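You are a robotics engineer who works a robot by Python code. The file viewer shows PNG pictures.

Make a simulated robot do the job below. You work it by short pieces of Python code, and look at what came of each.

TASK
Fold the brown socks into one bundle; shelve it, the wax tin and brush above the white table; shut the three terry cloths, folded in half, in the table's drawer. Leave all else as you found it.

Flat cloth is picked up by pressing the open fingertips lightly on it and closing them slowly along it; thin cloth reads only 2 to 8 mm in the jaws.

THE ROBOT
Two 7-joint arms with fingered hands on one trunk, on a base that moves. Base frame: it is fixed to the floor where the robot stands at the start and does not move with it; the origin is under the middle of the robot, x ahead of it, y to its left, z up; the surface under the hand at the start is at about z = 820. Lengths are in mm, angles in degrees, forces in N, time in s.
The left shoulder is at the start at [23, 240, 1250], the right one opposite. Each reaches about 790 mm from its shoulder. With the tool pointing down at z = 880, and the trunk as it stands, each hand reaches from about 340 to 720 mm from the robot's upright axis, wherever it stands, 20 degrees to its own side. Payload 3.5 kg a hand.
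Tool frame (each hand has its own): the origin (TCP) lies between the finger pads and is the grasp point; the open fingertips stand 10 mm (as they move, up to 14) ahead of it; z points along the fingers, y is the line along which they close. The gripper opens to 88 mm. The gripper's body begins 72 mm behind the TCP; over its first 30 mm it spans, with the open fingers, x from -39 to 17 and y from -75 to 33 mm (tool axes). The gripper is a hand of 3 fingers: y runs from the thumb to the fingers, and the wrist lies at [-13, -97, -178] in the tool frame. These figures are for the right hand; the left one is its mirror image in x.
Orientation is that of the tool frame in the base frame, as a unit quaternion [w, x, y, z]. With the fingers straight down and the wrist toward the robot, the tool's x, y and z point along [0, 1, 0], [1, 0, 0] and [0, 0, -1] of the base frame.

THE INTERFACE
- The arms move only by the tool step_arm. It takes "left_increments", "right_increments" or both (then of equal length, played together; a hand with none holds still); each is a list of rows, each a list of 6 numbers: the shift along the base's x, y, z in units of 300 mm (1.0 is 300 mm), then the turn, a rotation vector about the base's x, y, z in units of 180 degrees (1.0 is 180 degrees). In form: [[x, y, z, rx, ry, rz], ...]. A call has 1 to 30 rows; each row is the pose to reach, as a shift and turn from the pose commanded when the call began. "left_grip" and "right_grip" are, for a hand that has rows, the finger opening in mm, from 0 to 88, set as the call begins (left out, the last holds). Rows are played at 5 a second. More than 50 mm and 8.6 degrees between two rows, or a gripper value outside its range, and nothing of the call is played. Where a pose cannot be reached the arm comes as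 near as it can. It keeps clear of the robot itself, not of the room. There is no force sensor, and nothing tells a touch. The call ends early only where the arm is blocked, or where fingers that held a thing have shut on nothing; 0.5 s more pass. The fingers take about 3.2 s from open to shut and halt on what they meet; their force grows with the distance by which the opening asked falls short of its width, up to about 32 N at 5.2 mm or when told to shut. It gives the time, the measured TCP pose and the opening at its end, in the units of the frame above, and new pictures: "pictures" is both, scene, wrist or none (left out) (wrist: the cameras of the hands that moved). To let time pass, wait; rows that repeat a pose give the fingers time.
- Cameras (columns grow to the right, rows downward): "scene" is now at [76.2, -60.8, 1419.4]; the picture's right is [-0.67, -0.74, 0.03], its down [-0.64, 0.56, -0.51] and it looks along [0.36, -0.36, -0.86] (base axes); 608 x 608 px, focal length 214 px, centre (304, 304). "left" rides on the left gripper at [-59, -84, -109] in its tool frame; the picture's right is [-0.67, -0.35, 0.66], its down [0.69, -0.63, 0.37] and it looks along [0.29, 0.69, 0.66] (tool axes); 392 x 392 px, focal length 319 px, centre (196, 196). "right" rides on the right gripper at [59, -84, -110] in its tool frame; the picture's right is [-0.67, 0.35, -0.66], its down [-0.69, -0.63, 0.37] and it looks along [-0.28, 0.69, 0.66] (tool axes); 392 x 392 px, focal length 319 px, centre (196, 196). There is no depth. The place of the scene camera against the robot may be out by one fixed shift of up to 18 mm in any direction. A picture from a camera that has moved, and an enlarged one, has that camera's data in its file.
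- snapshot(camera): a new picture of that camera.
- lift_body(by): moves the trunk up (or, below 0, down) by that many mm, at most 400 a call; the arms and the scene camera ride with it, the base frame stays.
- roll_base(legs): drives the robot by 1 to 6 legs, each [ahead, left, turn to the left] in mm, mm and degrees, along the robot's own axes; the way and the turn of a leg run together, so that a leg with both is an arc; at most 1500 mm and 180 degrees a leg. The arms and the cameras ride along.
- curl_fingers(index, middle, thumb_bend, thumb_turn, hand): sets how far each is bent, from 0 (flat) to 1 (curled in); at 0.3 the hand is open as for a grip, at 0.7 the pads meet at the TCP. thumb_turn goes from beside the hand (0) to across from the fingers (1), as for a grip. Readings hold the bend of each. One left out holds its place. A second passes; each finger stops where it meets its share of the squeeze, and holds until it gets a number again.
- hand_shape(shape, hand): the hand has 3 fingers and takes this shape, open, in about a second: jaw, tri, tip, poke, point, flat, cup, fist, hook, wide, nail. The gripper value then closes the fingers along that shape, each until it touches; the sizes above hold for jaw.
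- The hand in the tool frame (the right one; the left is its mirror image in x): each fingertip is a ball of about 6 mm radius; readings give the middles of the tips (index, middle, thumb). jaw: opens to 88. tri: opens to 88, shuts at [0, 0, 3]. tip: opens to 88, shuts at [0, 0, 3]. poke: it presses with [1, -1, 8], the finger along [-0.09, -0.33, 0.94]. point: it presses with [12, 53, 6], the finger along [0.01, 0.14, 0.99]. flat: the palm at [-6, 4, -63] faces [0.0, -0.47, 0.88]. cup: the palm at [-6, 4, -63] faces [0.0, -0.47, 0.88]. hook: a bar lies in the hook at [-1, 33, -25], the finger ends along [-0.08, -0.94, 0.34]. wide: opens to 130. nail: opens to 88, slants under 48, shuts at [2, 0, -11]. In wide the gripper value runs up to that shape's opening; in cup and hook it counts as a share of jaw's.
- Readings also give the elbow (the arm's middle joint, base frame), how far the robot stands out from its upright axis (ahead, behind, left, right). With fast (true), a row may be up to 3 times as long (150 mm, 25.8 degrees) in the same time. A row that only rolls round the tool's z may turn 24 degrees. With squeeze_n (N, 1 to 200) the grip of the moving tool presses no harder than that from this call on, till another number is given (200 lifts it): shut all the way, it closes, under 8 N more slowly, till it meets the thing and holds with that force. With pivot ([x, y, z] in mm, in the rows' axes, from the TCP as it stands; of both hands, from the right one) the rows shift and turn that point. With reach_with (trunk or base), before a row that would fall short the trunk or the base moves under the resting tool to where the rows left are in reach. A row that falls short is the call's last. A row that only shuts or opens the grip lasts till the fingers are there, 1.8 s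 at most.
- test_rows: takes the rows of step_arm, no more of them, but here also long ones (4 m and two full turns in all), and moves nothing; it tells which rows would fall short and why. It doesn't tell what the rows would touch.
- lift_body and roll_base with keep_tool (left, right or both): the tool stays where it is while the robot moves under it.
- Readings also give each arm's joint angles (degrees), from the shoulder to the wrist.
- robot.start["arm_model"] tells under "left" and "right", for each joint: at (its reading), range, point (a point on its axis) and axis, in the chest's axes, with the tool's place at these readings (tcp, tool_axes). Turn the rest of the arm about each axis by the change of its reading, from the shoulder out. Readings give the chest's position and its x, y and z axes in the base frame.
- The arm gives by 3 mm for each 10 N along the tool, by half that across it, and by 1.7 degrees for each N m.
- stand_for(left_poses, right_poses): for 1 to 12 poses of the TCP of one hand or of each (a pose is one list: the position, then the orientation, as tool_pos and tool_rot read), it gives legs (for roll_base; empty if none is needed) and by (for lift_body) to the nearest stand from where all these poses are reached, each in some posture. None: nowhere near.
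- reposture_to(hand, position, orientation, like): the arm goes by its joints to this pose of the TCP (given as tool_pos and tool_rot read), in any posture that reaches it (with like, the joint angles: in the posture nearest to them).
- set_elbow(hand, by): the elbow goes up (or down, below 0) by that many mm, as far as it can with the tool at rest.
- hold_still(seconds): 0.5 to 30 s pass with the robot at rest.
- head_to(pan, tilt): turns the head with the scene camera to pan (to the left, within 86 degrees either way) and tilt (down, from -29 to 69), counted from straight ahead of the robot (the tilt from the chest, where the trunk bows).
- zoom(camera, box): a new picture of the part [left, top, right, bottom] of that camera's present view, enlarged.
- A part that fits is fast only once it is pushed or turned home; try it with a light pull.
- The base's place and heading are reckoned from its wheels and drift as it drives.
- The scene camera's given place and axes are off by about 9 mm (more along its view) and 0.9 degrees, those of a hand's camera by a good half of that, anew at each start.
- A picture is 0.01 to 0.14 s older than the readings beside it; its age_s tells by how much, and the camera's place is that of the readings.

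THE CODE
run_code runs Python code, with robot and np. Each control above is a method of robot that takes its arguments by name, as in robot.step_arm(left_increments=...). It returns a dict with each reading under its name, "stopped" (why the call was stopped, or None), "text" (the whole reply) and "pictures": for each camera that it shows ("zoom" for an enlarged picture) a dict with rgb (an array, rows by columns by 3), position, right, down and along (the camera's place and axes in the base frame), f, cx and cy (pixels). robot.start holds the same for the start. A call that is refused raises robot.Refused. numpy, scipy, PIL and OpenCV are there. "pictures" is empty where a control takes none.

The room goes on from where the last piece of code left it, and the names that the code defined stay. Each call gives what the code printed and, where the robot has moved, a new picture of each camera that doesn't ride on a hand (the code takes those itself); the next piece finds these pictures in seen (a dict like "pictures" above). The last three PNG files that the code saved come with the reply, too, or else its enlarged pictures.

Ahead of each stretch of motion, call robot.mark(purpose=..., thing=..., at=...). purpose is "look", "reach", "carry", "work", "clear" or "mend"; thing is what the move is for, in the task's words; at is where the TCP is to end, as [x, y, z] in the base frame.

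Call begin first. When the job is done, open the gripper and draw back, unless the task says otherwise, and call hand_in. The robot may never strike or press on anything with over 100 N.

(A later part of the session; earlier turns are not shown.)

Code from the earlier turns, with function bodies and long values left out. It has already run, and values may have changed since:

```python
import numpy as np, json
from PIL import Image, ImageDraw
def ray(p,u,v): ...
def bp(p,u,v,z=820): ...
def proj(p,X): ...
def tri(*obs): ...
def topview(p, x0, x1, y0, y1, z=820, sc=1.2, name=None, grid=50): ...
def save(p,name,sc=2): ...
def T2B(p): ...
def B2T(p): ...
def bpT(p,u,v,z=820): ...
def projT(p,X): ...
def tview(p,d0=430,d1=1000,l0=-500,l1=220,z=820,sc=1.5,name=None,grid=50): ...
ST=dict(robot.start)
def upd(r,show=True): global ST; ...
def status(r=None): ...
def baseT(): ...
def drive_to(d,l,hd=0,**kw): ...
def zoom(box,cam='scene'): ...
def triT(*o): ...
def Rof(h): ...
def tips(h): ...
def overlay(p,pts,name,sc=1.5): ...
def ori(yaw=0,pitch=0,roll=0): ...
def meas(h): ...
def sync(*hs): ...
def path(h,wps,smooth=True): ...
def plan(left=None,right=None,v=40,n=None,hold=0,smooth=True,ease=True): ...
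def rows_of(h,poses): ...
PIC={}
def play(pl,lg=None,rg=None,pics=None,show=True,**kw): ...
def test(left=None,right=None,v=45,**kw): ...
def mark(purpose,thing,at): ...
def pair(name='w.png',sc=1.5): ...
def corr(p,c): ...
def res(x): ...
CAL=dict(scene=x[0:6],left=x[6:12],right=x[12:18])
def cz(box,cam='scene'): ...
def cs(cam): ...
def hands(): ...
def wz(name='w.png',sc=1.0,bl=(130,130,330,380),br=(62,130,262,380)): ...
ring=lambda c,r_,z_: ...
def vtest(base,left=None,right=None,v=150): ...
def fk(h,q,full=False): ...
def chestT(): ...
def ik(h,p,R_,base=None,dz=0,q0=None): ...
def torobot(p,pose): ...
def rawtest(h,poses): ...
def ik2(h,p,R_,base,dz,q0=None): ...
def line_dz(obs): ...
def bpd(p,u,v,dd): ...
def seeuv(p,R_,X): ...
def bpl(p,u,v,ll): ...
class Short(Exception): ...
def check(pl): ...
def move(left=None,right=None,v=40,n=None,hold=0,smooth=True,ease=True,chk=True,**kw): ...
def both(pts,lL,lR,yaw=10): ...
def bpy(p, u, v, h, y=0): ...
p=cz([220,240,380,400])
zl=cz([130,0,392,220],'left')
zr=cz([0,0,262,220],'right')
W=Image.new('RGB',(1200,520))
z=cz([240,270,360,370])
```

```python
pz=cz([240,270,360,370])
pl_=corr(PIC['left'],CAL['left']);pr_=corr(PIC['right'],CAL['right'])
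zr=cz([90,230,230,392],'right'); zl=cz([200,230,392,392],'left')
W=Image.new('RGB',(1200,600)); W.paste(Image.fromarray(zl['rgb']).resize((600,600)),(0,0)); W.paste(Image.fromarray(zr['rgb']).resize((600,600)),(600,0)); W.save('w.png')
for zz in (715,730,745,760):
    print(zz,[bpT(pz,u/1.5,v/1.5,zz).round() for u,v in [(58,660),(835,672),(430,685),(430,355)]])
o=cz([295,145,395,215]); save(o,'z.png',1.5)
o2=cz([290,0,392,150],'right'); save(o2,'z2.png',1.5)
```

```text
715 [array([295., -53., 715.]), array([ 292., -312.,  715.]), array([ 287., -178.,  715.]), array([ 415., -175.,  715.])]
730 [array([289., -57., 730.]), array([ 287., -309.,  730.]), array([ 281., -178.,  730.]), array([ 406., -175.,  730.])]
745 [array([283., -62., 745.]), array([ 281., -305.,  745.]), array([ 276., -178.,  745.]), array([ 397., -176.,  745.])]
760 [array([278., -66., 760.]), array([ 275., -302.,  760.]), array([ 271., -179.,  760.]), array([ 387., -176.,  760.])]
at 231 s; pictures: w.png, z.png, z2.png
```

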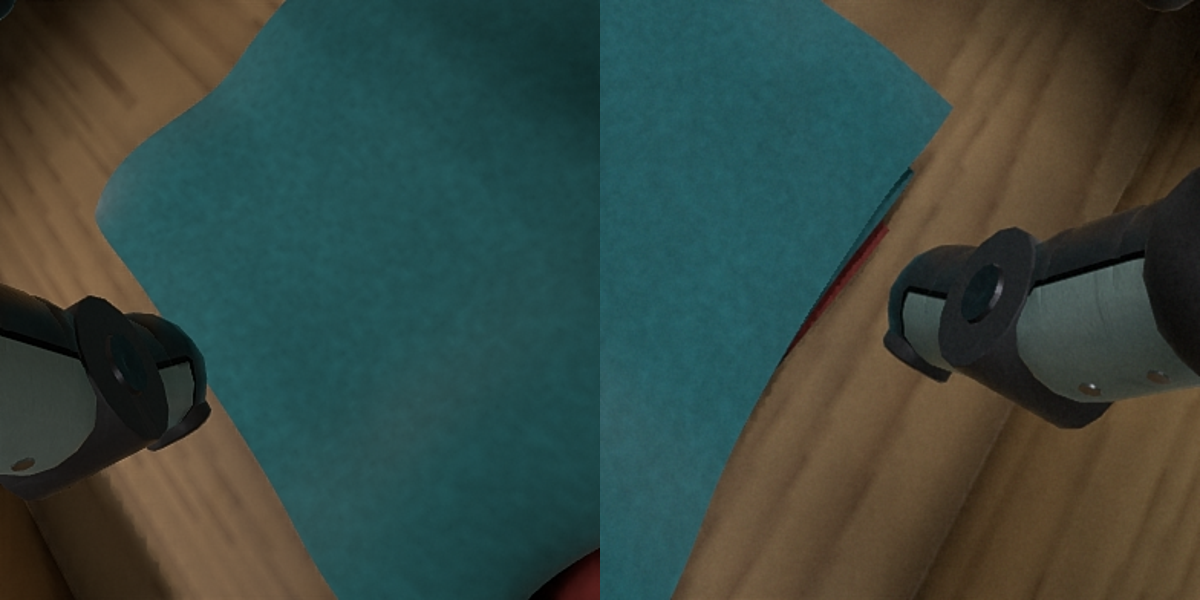

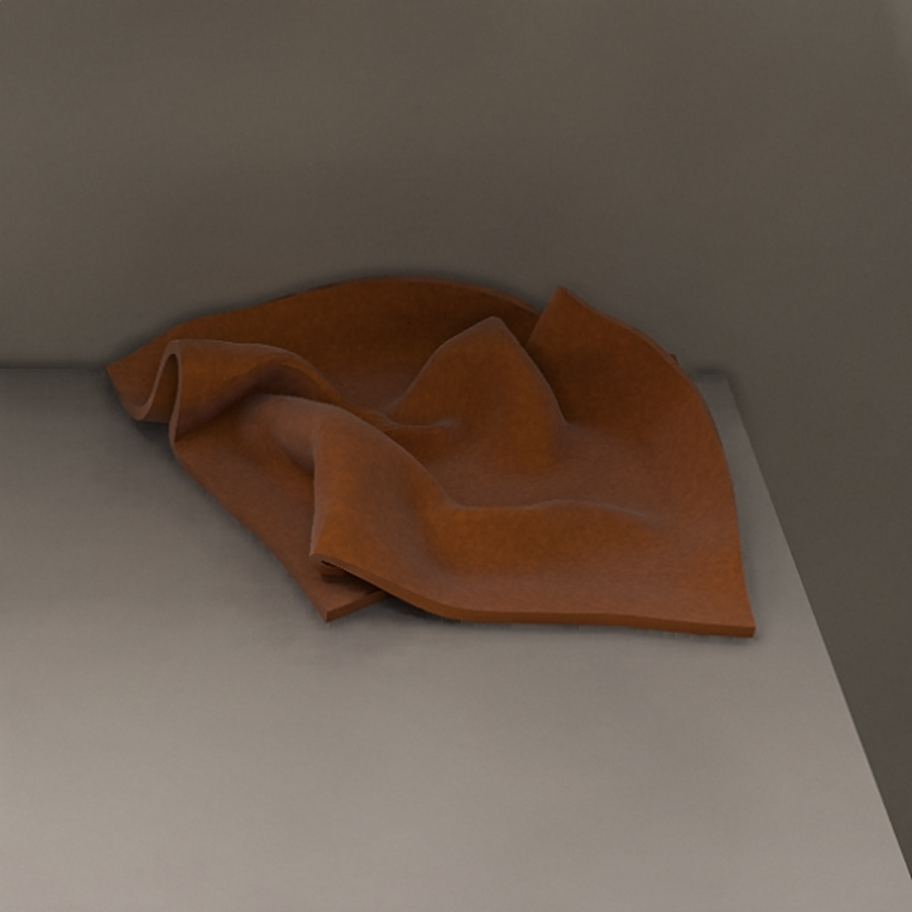

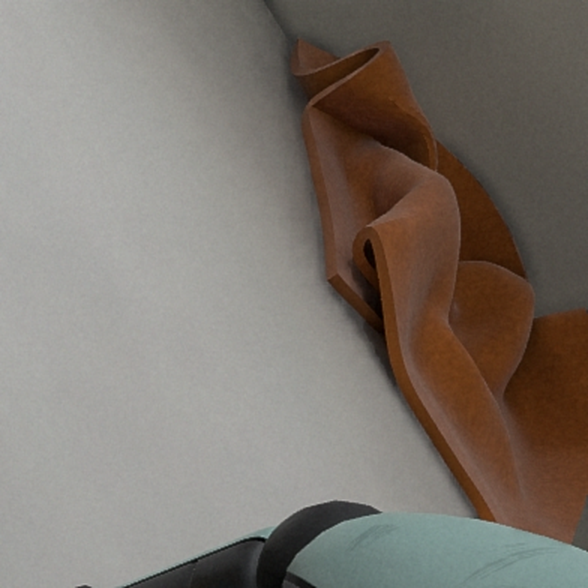

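```python
p=cs('scene')
for u,v in [(460,296),(483,355),(520,450),(570,552),(590,590),(300,295)]:
    print((u,v),bpT(p,u,v,0).round())
for nm,(u,v) in dict(FR=(753,633),FL=(328,619),BL=(106,372)).items():
    print(nm,bpT(o,u/1.5,v/1.5,823).round())
print(triT((o,328/1.5,617/1.5),(o2,330/1.5,277/1.5)))
print(triT((o,312/1.5,556/1.5),(o2,365/1.5,228/1.5)))
for base in [(25,-410),(20,-390)]:
    for pit in (3,7):
        for yaw in (10,25):
            vtest(base,right=[([500,-400,930],ori(yaw,pit)),([780,-432,830],ori(yaw,pit))])
    vtest(base,left=[([500,-200,930],ori(-10,5)),([780,-280,830],ori(-10,5))])
```

```text
(460, 296) [  950. -1295.     0.]
(483, 355) [  524. -1268.     0.]
(520, 450) [   56. -1237.     0.]
(570, 552) [ -278. -1257.     0.]
(590, 590) [ -374. -1267.     0.]
(300, 295) [ 949. -171.    0.]
FR [ 764. -436.  823.]
FL [ 770. -283.  823.]
BL [ 943. -203.  823.]
(array([ 775.7, -284.1,  820.5]), 0.7)
(array([ 787. , -277.5,  836.6]), 0.9)
(25, -410) every row is in reach
(25, -410) every row is in reach
(25, -410) every row is in reach
(25, -410) every row is in reach
(25, -410) every row is in reach
(20, -390) every row is in reach
(20, -390) every row is in reach
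(20, -390) every row is in reach
(20, -390) every row is in reach
(20, -390) every row is in reach
at 231 s; pictures: scene
```

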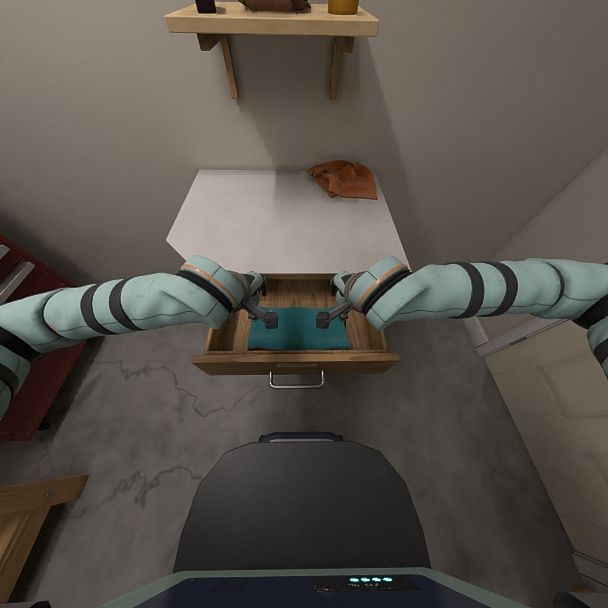

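```python
vtest((15,-405),right=[([500,-400,930],ori(10,4)),([782,-430,829],ori(10,4))])
vtest((15,-405),left=[([500,-200,930],ori(-10,4)),([785,-280,829],ori(-10,4))])
mark('reach','orange terry cloth',[600,-470,915])
r=move(left=[[375,-88,885],([470,-60,920],ori(-12,8))],right=[[375,-264,885],([480,-250,915],ori(10,6))],v=35,lg=38,rg=38)
drive_to(15,-405); sync()
print(meas('left')[0],meas('right')[0])
o=cz([260,135,380,225]); save(o,'z.png',1.5)
```

```text
(15, -405) every row is in reach
(15, -405) every row is in reach
t=233.7 stop=None | L T[469.9 -60.3 919.2] gap 38.0 | R T[ 479.7 -250.   915.6] gap 38.4
   left err [-0.1 -0.3 -0.8] rot 0.3 elbow [ 223.  220. 1003.] q [67, 52, -42, 115, 72, -98, 83]
   right err [-0.3  0.   0.6] rot 0.1 elbow [ 268. -550. 1051.] q [84, 46, -60, 107, 73, -96, 96]
t=236.1 stop=None | L T[ 592.9 -273.4  919.4] gap 38.0 | R T[ 602.9 -463.   915.6] gap 38.4
base T [  17.5 -403.3    0.2]
[ 592.95 -273.36  919.4 ] [ 602.87 -463.    915.6 ]
at 236 s; pictures: scene, z.png
```

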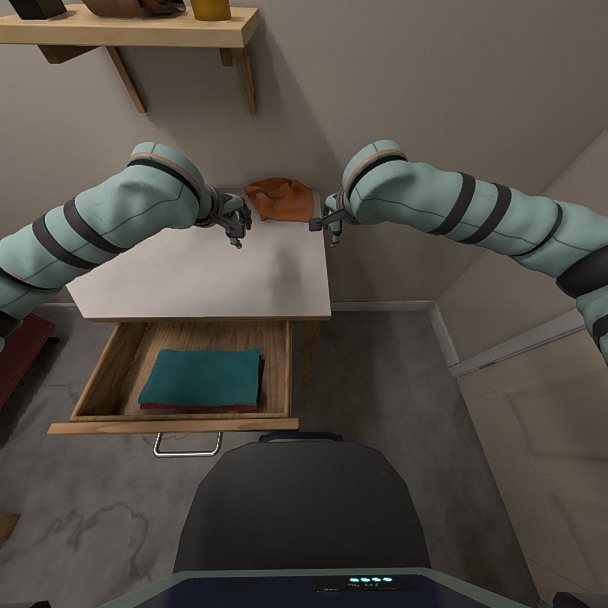

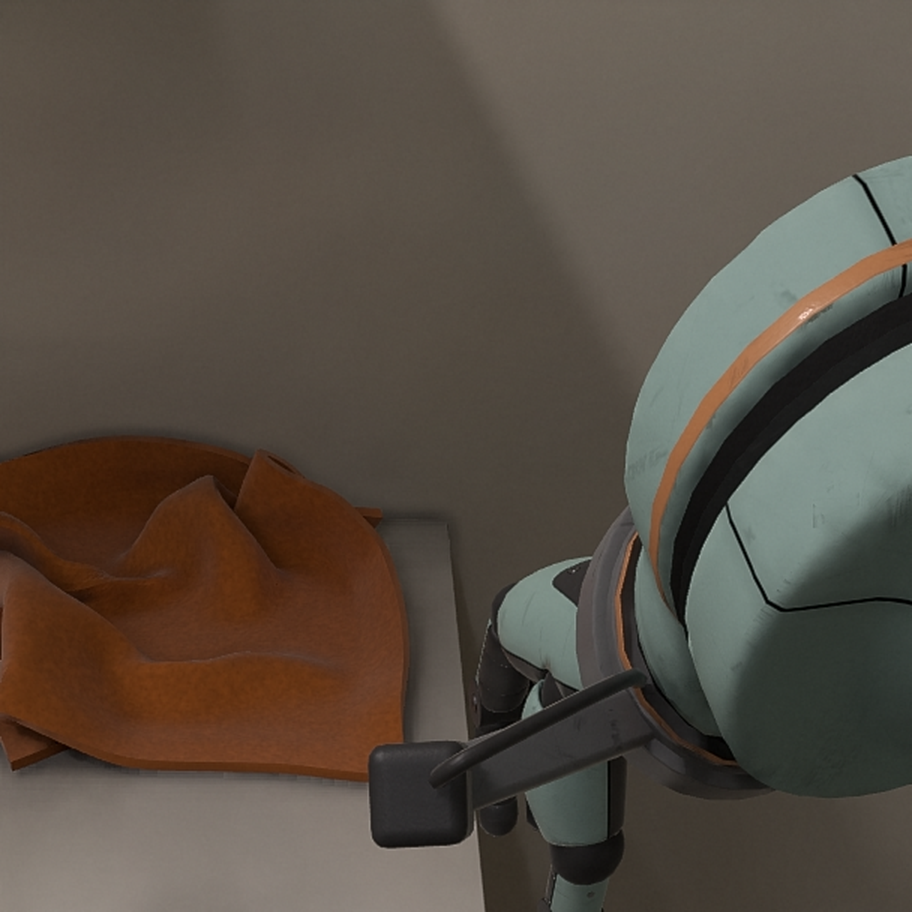

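```python
print([bpT(o,u/1.5,v/1.5,823).round() for u,v in [(14,767),(370,778),(404,740),(380,516),(446,523),(484,900)]])
mark('reach','orange terry cloth, front right corner',[783,-428,830])
r=move(right=[[700,-440,900],([765,-428,872],ori(20,4))],v=35,pics='wrist')
pr=cs('right'); save(pr,'w.png',2)
o=cz([235,165,335,245]); save(o,'z.png',1.5)
```

```text
[array([ 772., -281.,  823.]), array([ 767., -421.,  823.]), array([ 791., -435.,  823.]), array([ 951., -427.,  823.]), array([ 946., -457.,  823.]), array([ 697., -462.,  823.])]
t=238.4 stop=None | L T[ 592.9 -273.   919.2] gap 38.0 | R T[ 765.2 -428.2  872.1] gap 38.4
   right err [ 0.2 -0.2  0.1] rot 0.4 elbow [ 417. -628. 1044.] q [91, 21, -56, 42, 73, -62, 39]
at 238 s; pictures: scene, w.png, z.png
```

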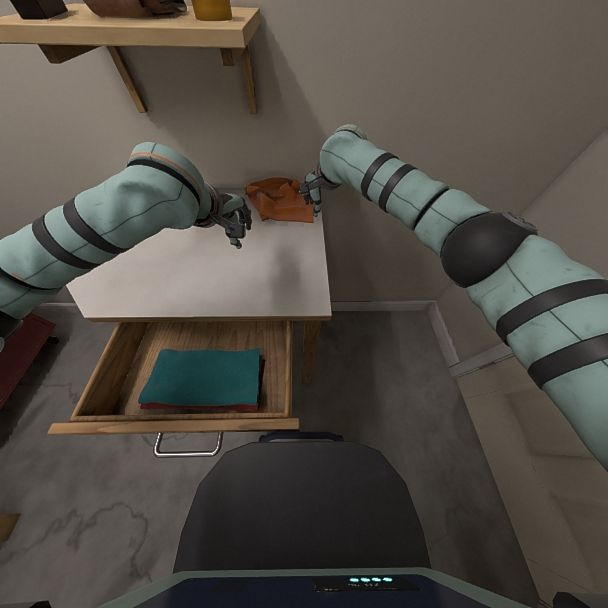

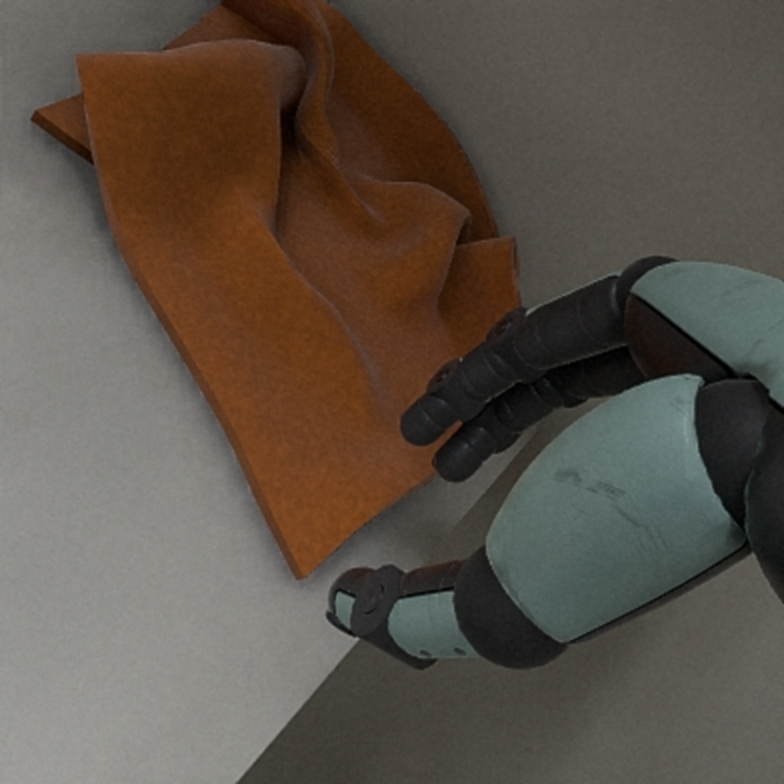

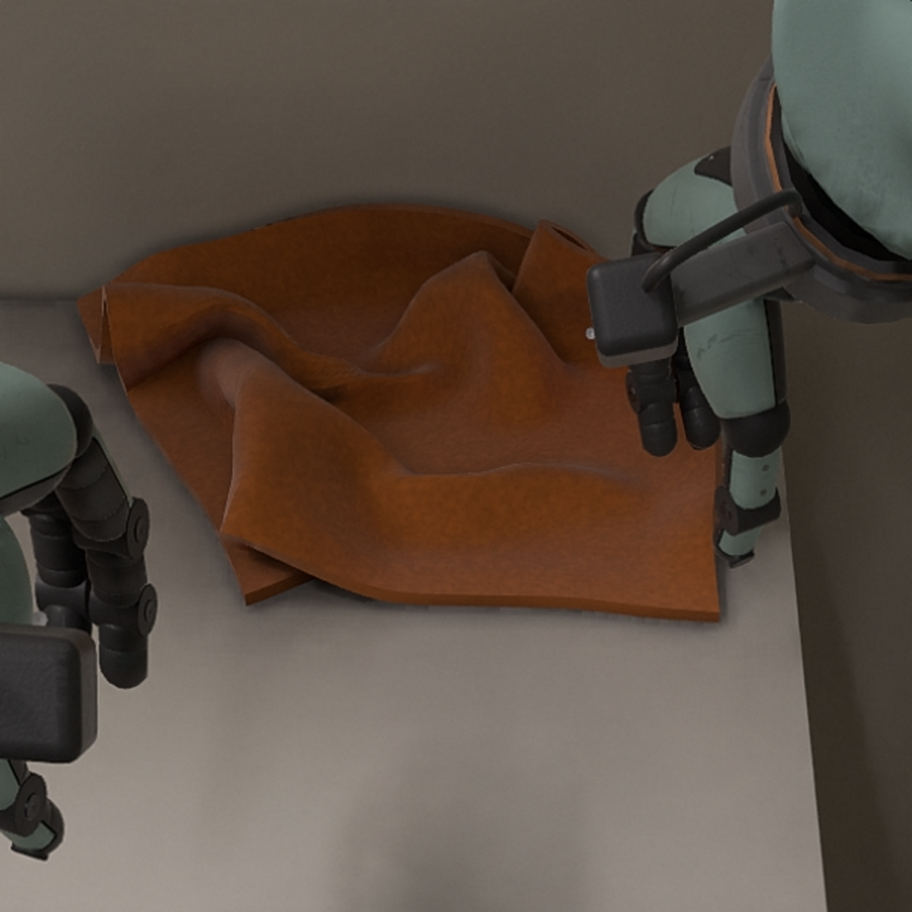

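```python
print(triT((o,718/1.5,620/1.5),(pr,298/2,580/2)))
print(triT((o,247/1.5,604/1.5),(pr,31/2,120/2)))
print([bpT(pr,u/2,v/2,824).round(1) for u,v in [(298,579),(360,530),(430,478),(255,500),(215,425),(31,120)]])
print([bpT(o,u/1.5,v/1.5,824).round(1) for u,v in [(718,617),(716,560),(720,480),(600,607)]])
print(tips('right').round(1))
```

```text
(array([ 764.7, -435. ,  822.3]), 0.6)
(array([ 773.8, -281.4,  818.7]), 1.4)
[array([ 763.3, -433.8,  824. ]), array([ 792.5, -435.3,  824. ]), array([ 835.5, -438.4,  824. ]), array([ 765. , -409.2,  824. ]), array([ 766.8, -385.7,  824. ]), array([ 768.2, -287.1,  824. ])]
[array([ 764.3, -435.4,  824. ]), array([ 793.8, -435.3,  824. ]), array([ 837.8, -437.6,  824. ]), array([ 768.9, -397. ,  824. ])]
[[ 586.5 -668.7  870.8]
 [ 585.7 -683.4  871.3]
 [ 535.4 -673.7  868.3]]
at 238 s; pictures: none, as the robot has not moved
```

```python
def tipsT(h,p,R):
    return np.array([p+R@np.array(t) for t in ST[h+'_fingertips']]).round(1)
for yaw,pit in [(12,4),(12,6),(12,7),(15,7),(15,9)]:
    P=np.array([793,-420,829.5]); print(yaw,pit,tipsT('right',P,ori(yaw,pit)).tolist())
    vtest(baseT()[:2],right=[(P,ori(yaw,pit))])
```

```text
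12 4 [[816.7, -408.9, 828.2], [819.3, -423.5, 828.5], [768.1, -425.5, 825.8]]
(np.float64(17.46240361404517), np.float64(-403.22400035218664)) right hand would fall short: row 2 (row 2: the arm is stretched; short by 21.0 mm and 3.0 degrees; the last pose is in reach with the trunk moved by -150.0 mm; with reach_with the robot looks for a place from which the rows are in reach)
12 6 [[816.7, -408.9, 829.1], [819.3, -423.5, 829.4], [768.2, -425.5, 824.9]]
(np.float64(17.46240361404517), np.float64(-403.22400035218664)) right hand would fall short: row 2 (row 2: the arm is stretched; short by 14.0 mm and 2.0 degrees; the last pose is in reach with the trunk moved by -100.0 mm; with reach_with the robot looks for a place from which the rows are in reach)
12 7 [[816.7, -408.9, 829.5], [819.3, -423.5, 829.9], [768.3, -425.5, 824.5]]
(np.float64(17.46240361404517), np.float64(-403.22400035218664)) right hand would fall short: row 2 (row 2: the arm is stretched; short by 10.0 mm and 1.0 degrees; the last pose is in reach with the trunk moved by -100.0 mm; with reach_with the robot looks for a place from which the rows are in reach)
15 7 [[816.1, -407.7, 829.5], [819.5, -422.1, 829.9], [768.6, -426.7, 824.5]]
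(np.float64(17.46240361404517), np.float64(-403.22400035218664)) right hand would fall short: row 2 (row 2: the arm is stretched; short by 11.0 mm and 1.0 degrees; the last pose is in reach with the trunk moved by -100.0 mm; with reach_with the robot looks for a place from which the rows are in reach)
15 9 [[816.1, -407.7, 830.4], [819.5, -422.1, 830.7], [768.8, -426.7, 823.6]]
(np.float64(17.46240361404517), np.float64(-403.22400035218664)) every row is in reach
at 238 s; pictures: scene
```

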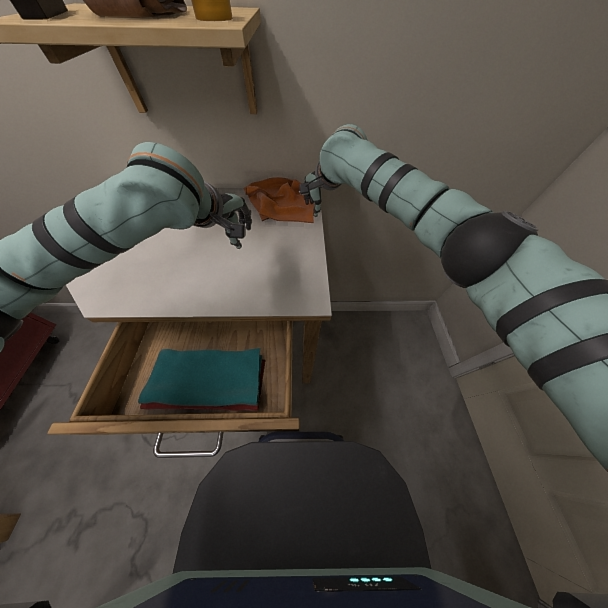

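```python
P=np.array([791,-421,829]);Rr=ori(15,8.5)
vtest(baseT()[:2],right=[([788,-421,850],Rr),(P,Rr)],v=20)
r=move(right=[([787,-421.5,850],Rr),(P,Rr)],v=14,rg=35,pics='wrist')
print(tipsT('right',*meas('right')))
z=cz([90,160,290,360],'right'); save(z,'w.png',1.3)
```

```text
(np.float64(17.46240361404517), np.float64(-403.22400035218664)) every row is in reach
t=240.0 stop=None | L T[ 591.9 -272.7  919.4] gap 38.0 | R T[ 790.4 -420.9  834.1] gap 35.9
   right err [-0.6  0.1  5.1] rot 0.2 elbow [ 401. -543. 1047.] q [96, 6, -60, 9, 76, -43, 22]
[[ 811.6 -410.2  833.7]
 [ 815.9 -423.3  835.1]
 [ 770.1 -427.2  829.3]]
at 240 s; pictures: scene, w.png
```

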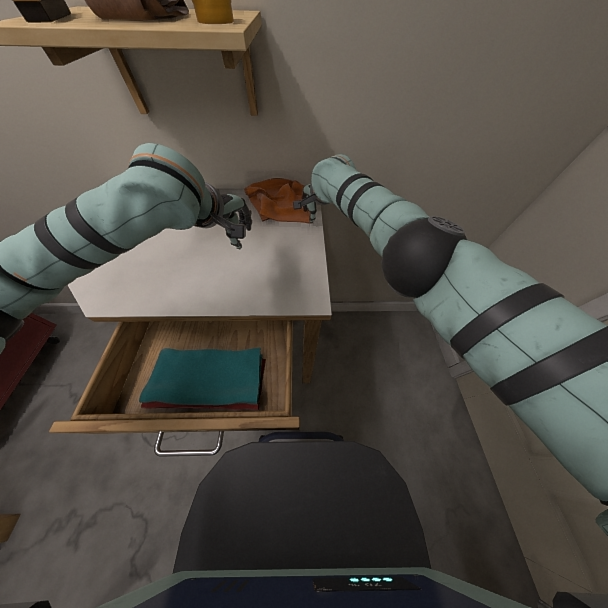

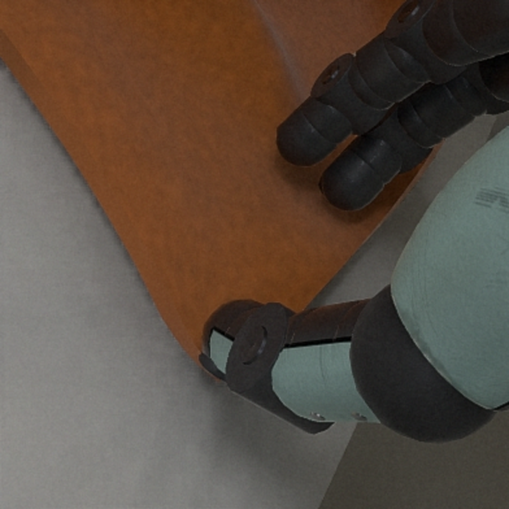

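```python
r=move(right=[(P+[0,0,0.5],Rr)],n=5,ease=False,rg=0,squeeze_n=18,pics='wrist')
hands()
z=cz([90,160,290,360],'right'); save(z,'w.png',1.3)
```

```text
t=242.9 stop=None | L T[ 591.8 -272.7  920. ] gap 38.0 | R T[ 790.6 -420.6  833.7] gap 0.0
   right err [-0.4  0.4  4.2] rot 0.2 elbow [ 405. -555. 1043.] q [95, 8, -63, 13, 77, -44, 27]
left bend [0.53, 0.53, 0.53, 1.0] tips [[-5.5, 25.0, 2.8], [8.2, 25.9, 2.9], [0.5, -26.4, 2.1]] tipz [920.7 920.7 914.2]
right bend [0.72, 0.71, 0.67, 1.0] tips [[5.6, -2.8, 2.9], [-8.0, 0.1, 3.1], [-1.0, -10.2, 2.5]] tipz [830.4 830.7 829.7]
at 243 s; pictures: scene, w.png
```

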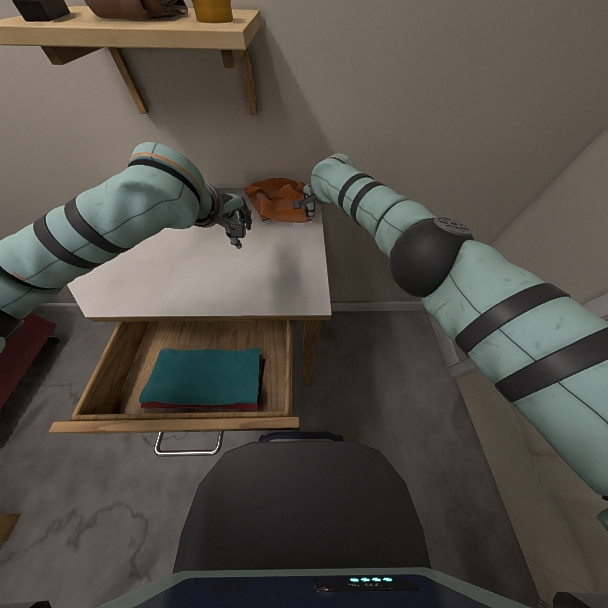

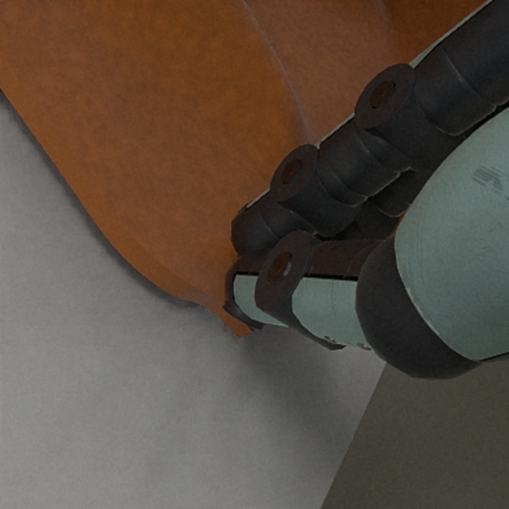

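```python
mark('work','orange terry cloth, pull it open',[680,-460,920])
r=move(right=[([780,-423,858],Rr)],v=10,pics='wrist')
z=cz([60,120,320,380],'right'); save(z,'w.png',1.3)
```

```text
t=244.2 stop=None | L T[ 593.  -272.9  919.5] gap 38.0 | R T[ 780.5 -423.4  857.3] gap 0.0
   right err [ 0.5 -0.4 -0.7] rot 0.2 elbow [ 417. -618. 1049.] q [93, 20, -69, 39, 72, -52, 47]
at 244 s; pictures: scene, w.png
```

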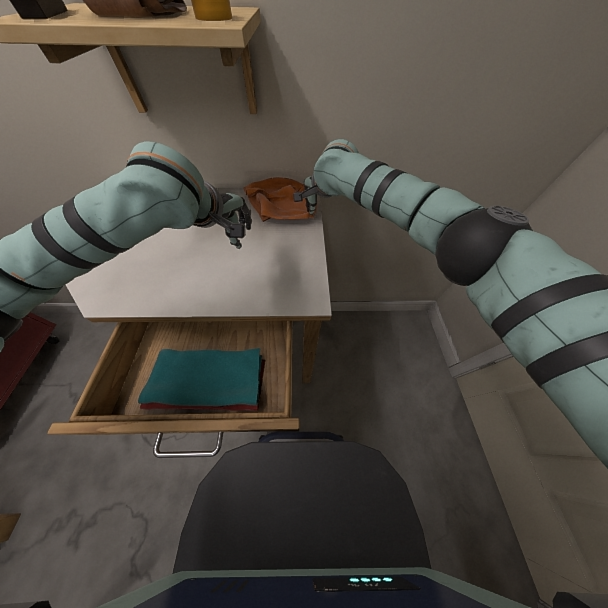

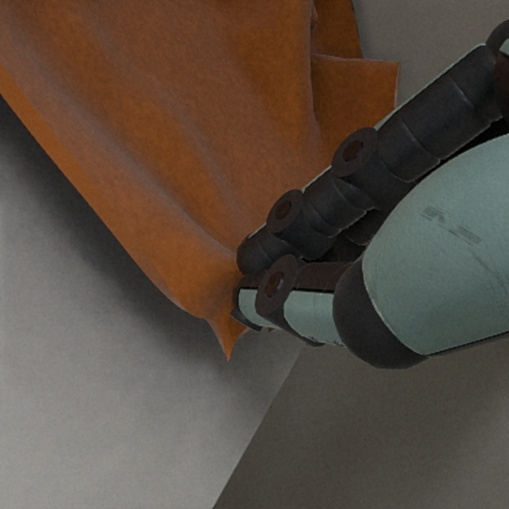

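```python
r=move(right=[[745,-440,895],([660,-475,920],ori(15,10))],v=20,pics='wrist')
o=cz([235,165,345,265]); save(o,'z.png',1.5)
pl=cs('left'); PIC['left']=pl; pair()
```

```text
t=247.2 stop=None | L T[ 593.  -273.3  919.3] gap 38.0 | R T[ 660.6 -475.8  919.4] gap 0.0
   right err [ 0.6 -0.8 -0.6] rot 0.3 elbow [ 392. -769. 1083.] q [90, 50, -69, 96, 69, -73, 81]
at 247 s; pictures: scene, z.png, w.png
```

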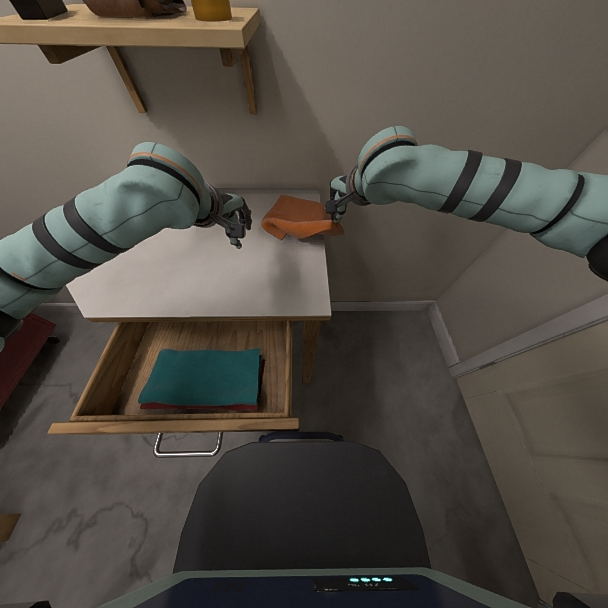

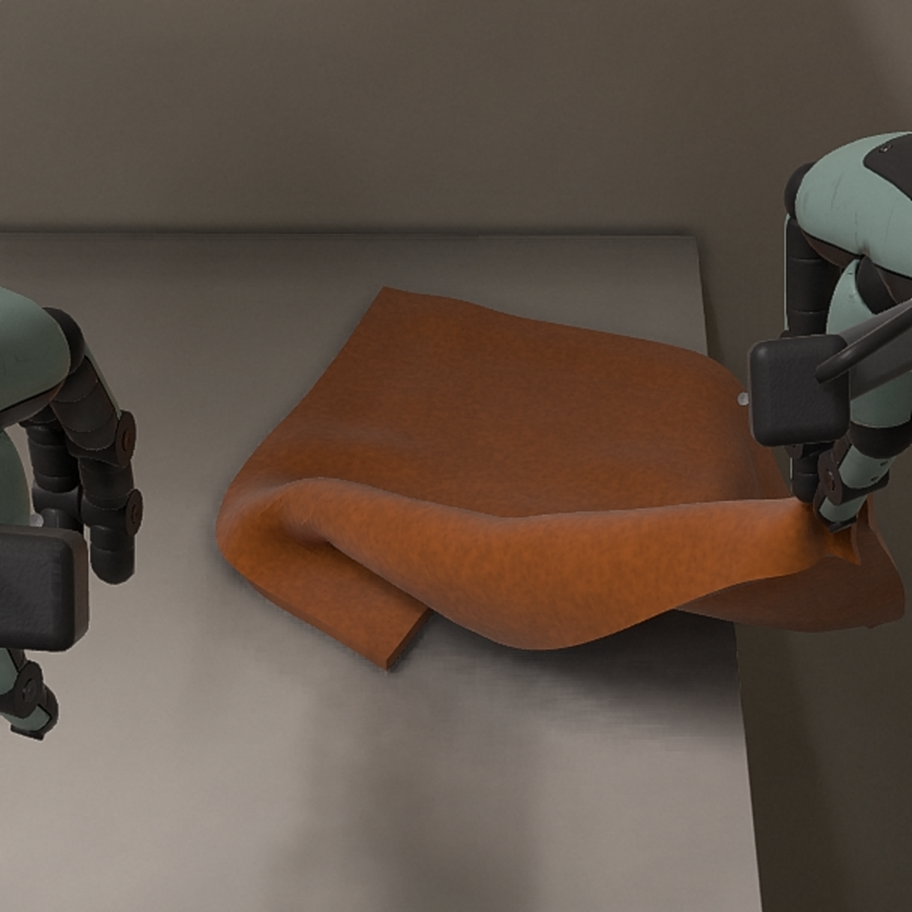

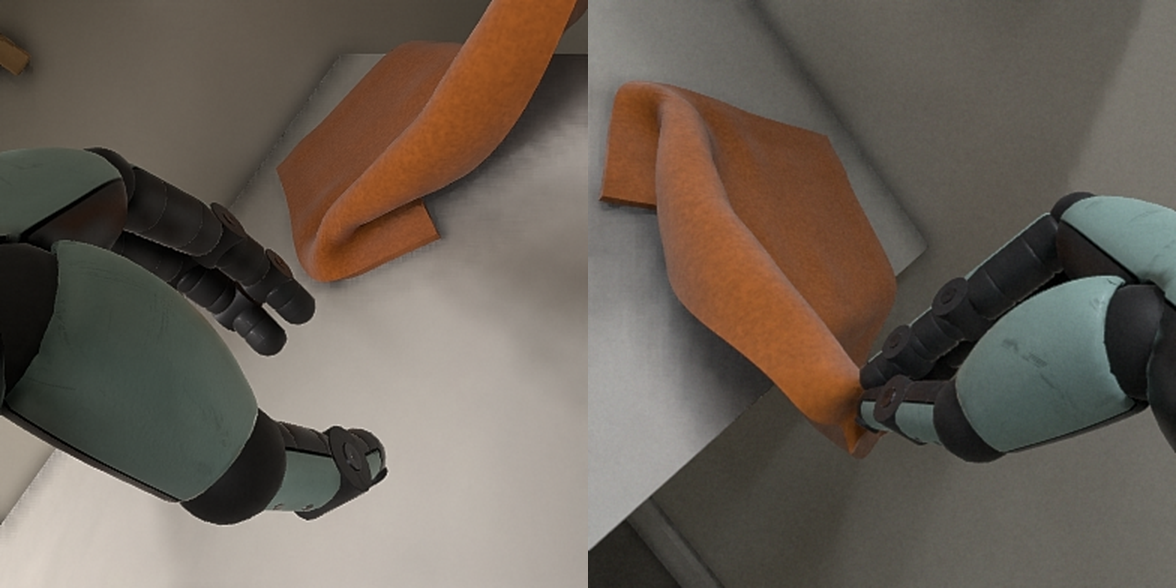

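```python
pr=cs('right'); pl=cs('left')
print('FL',triT((o,388/1.5,668/1.5),(pr,(600-588)/1.5,201/1.5)),triT((o,388/1.5,668/1.5),(pl,440/1.5,238/1.5)))
print('BL',triT((o,384/1.5,288/1.5),(pl,277/1.5,170/1.5)))
print([bpT(o,u/1.5,v/1.5,824).round() for u,v in [(388,662),(428,610),(300,617),(240,572),(217,525),(330,545),(384,288)]])
print([bpT(pl,u/1.5,v/1.5,824).round() for u,v in [(438,236),(422,200),(330,280),(330,250)]])
print([bpT(pr,(u-588)/1.5,v/1.5,824).round() for u,v in [(602,198),(656,205),(615,95)]])
z=cz([180,80,340,240],'left'); save(z,'w.png',2)
```

```text
FL (array([ 692.1, -345.1,  818.5]), 0.1) (array([ 687.3, -345.2,  820.8]), 1.6)
BL (array([ 912.5, -331.5,  818.9]), 1.9)
[array([ 689., -346.,  824.]), array([ 715., -358.,  824.]), array([ 711., -314.,  824.]), array([ 734., -291.,  824.]), array([ 759., -281.,  824.]), array([ 749., -322.,  824.]), array([ 907., -331.,  824.])]
[array([ 684., -344.,  824.]), array([ 713., -359.,  824.]), array([ 736., -288.,  824.]), array([ 756., -304.,  824.])]
[array([ 690., -347.,  824.]), array([ 713., -356.,  824.]), array([ 735., -292.,  824.])]
at 247 s; pictures: w.png
```

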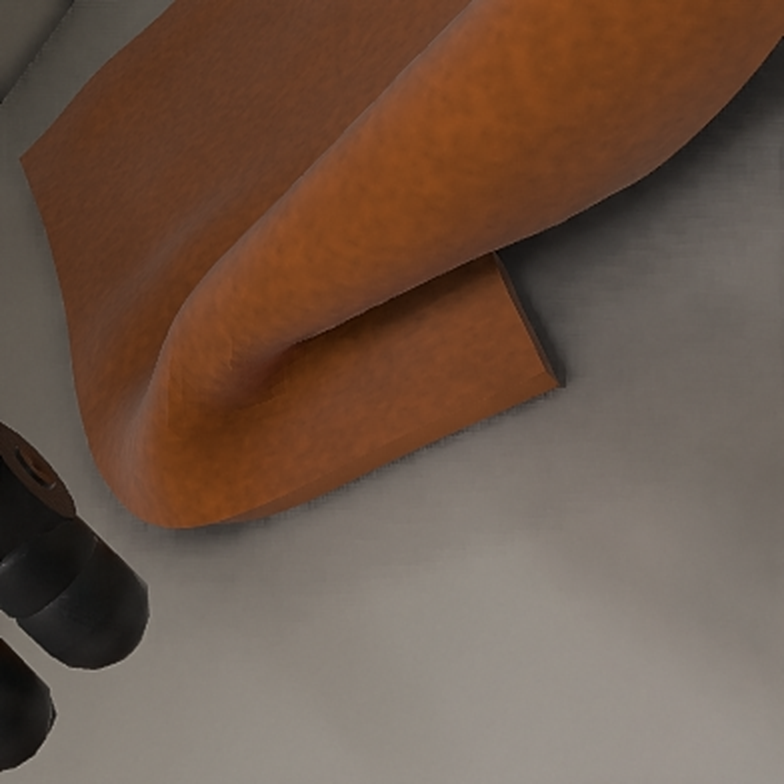

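```python
mark('work','orange terry cloth, pull it open',[745,-525,925])
r=move(right=[[700,-505,925],([748,-522,925],ori(12,10))],v=18,pics='wrist')
o=cz([235,165,345,265]); save(o,'z.png',1.5)
pl=cs('left'); PIC['left']=pl; pair()
```

```text
t=249.3 stop=None | L T[ 592.9 -273.4  919.3] gap 38.0 | R T[ 748.3 -523.   925.5] gap 0.0
   right err [ 0.3 -1.   0.5] rot 0.2 elbow [ 402. -746. 1085.] q [92, 45, -68, 72, 74, -62, 61]
at 249 s; pictures: scene, z.png, w.png
```

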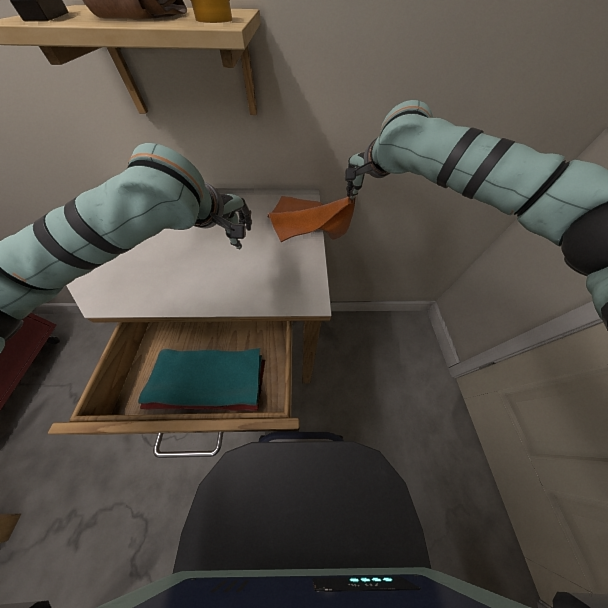

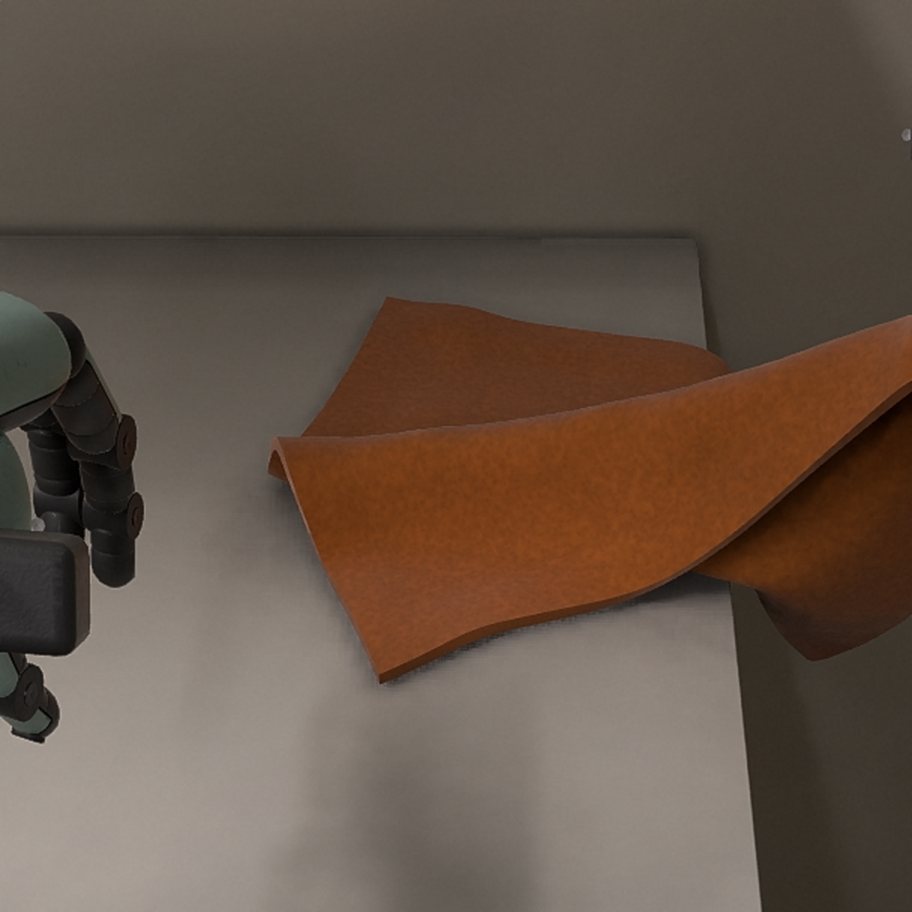

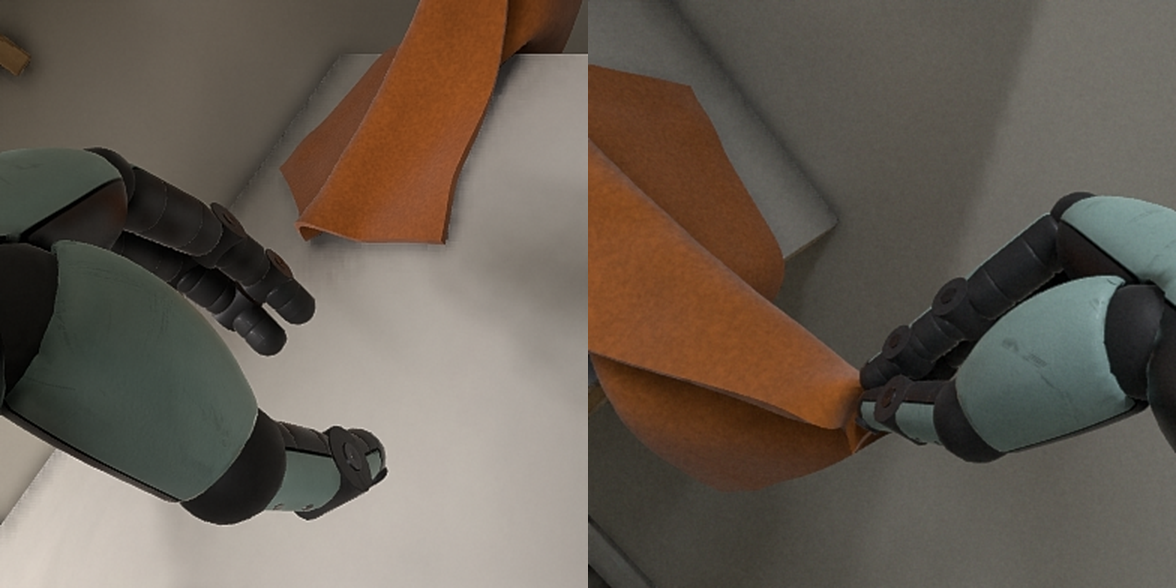

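```python
print('FL',triT((o,381/1.5,682/1.5),(pl,445/1.5,243/1.5)))
print('ridge',triT((o,276/1.5,438/1.5),(pl,299/1.5,224/1.5)))
E=[bpT(o,u/1.5,v/1.5,824).round(1) for u,v in [(381,678),(470,633),(350,622),(325,570)]];print(E)
print([bpT(pl,u/1.5,v/1.5,824).round(1) for u,v in [(443,242),(452,185),(400,241),(362,240)]])
mark('reach','orange terry cloth, front left corner',[706,-346,830])
r=move(left=[[640,-315,900],([690,-345,866],ori(5,3))],v=28,lg=36,pics='wrist')
pl2=cs('left'); save(pl2,'w.png',2)
```

```text
FL (array([ 679.3, -343.5,  823.2]), 1.4)
ridge (array([ 777.3, -303.8,  844.9]), 2.3)
[array([ 682.4, -343.7,  824. ]), array([ 704.9, -372.6,  824. ]), array([ 709.9, -331.4,  824. ]), array([ 736.8, -320.8,  824. ])]
[array([ 678.2, -342.8,  824. ]), array([ 700.2, -373. ,  824. ]), array([ 705.6, -332. ,  824. ]), array([ 734.7, -320.7,  824. ])]
t=251.1 stop=None | L T[ 689.9 -345.4  866.2] gap 36.1 | R T[ 748.2 -523.4  925.1] gap 0.0
   left err [-0.1 -0.4  0.2] rot 0.2 elbow [ 399. -121.  997.] q [79, 28, -50, 77, 61, -97, 90]
at 251 s; pictures: scene, w.png
```

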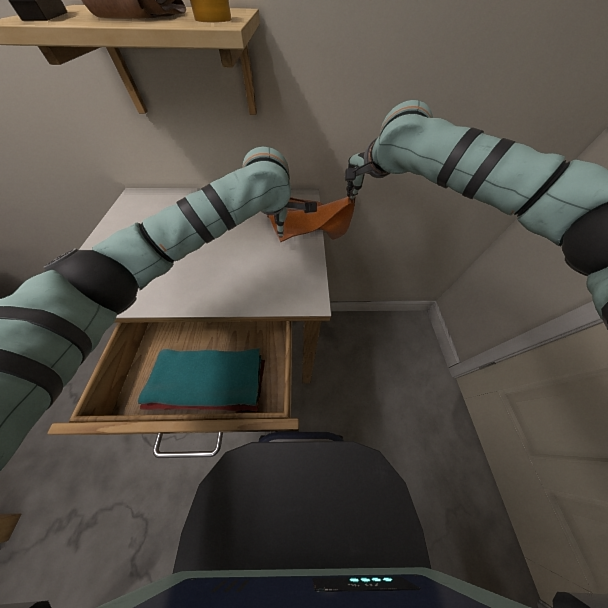

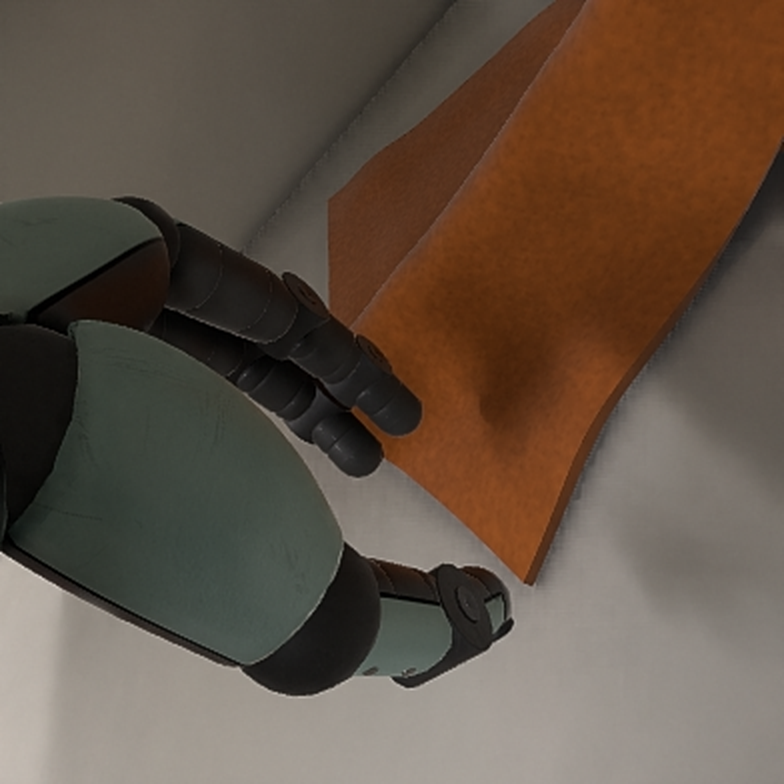

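```python
print([bpT(pl2,u/2,v/2,z_).round(1) for u,v,z_ in [(528,584,825),(533,585,822),(590,430,825),(440,498,825)]])
print(triT((o,381/1.5,680/1.5),(pl2,530/2,584/2)))
C=bpT(pl2,528/2,584/2,825)
Rl=ori(5,3); th=C+[9,-2.5,0]
PL=np.array([th[0]+24.5*np.cos(np.radians(5)),th[1]+24.5*np.sin(np.radians(5)),829.5]); print(PL,tipsT('left',PL,Rl))
r=move(left=[(PL+[-3,0,18],Rl),(PL,Rl)],v=14,pics='wrist')
print(tipsT('left',*meas('left')))
z=cz([110,160,310,360],'left'); save(z,'w.png',1.3)
```

```text
[array([ 678.4, -343.2,  825. ]), array([ 679., -343.,  822.]), array([ 702.5, -376.6,  825. ]), array([ 715.2, -329.7,  825. ])]
(array([ 677. , -344.6,  827.8]), 0.3)
[ 711.85 -343.55  829.5 ] [[ 737.  -346.3  827.5]
 [ 735.3 -332.1  827.8]
 [ 688.1 -345.7  825.6]]
t=252.3 stop=None | L T[ 711.4 -344.5  832.9] gap 36.3 | R T[ 747.  -523.6  926. ] gap 0.0
   left err [-0.4 -1.   3.4] rot 0.1 elbow [ 399. -138.  990.] q [78, 25, -52, 67, 56, -88, 84]
[[ 736.6 -347.3  830.9]
 [ 734.9 -333.1  831.2]
 [ 687.7 -346.8  830. ]]
at 252 s; pictures: scene, w.png
```

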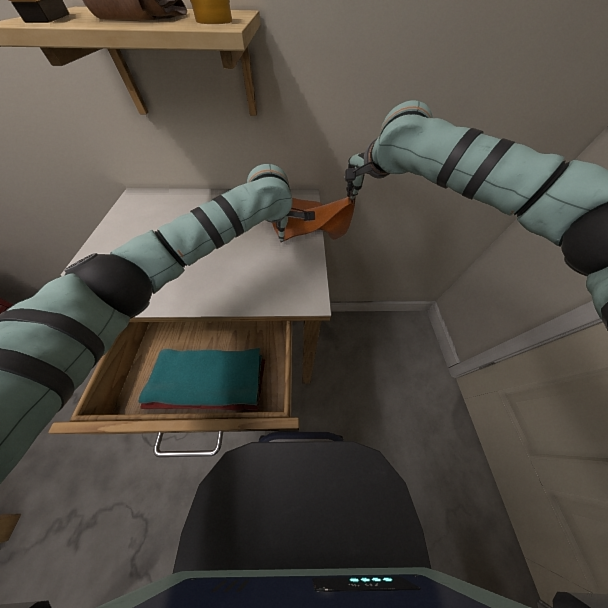

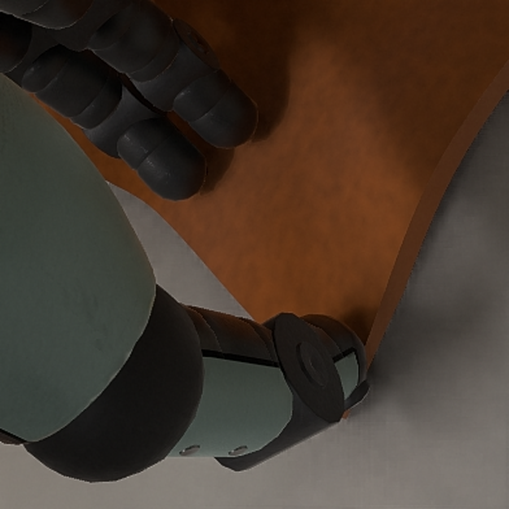

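```python
r=move(left=[(PL+[0,0,0.5],Rl)],n=5,ease=False,lg=0,squeeze_n=18,pics='wrist')
hands()
z1=cz([110,160,310,360],'left')
mark('carry','orange terry cloth',[640,-400,1075])
r=move(left=[(PL+[-6,2,35],ori(2,4))],right=[[735,-522,932]],v=12,pics='wrist')
z=cz([110,160,310,360],'left')
W=Image.new('RGB',(1000,500)); W.paste(Image.fromarray(z1['rgb']).resize((500,500)),(0,0)); W.paste(Image.fromarray(z['rgb']).resize((500,500)),(500,0)); W.save('w.png')
```

```text
t=255.3 stop=None | L T[ 712.  -344.9  832.8] gap 0.0 | R T[ 747.6 -523.6  925.6] gap 0.0
   left err [ 0.2 -1.4  2.8] rot 0.2 elbow [ 399. -138.  990.] q [78, 25, -52, 67, 56, -88, 84]
left bend [0.71, 0.72, 0.66, 1.0] tips [[-4.5, 0.8, 3.5], [6.5, -1.1, 3.2], [0.4, -11.9, 3.2]] tipz [829.3 829.6 829. ]
right bend [0.72, 0.71, 0.68, 1.0] tips [[4.7, -3.1, 0.9], [-8.0, 0.1, 3.1], [-1.9, -9.5, 2.6]] tipz [924.2 922.6 921.4]
t=256.6 stop=None | L T[ 706.  -342.2  864.1] gap 0.0 | R T[ 735.6 -523.2  932.1] gap 0.0
   left err [ 0.2 -0.7 -0.4] rot 0.2 elbow [ 400. -123.  998.] q [79, 28, -50, 73, 59, -91, 83]
   right err [ 0.6 -1.2  0.1] rot 0.3 elbow [ 397. -756. 1089.] q [92, 48, -68, 77, 74, -64, 64]
at 257 s; pictures: scene, w.png
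```

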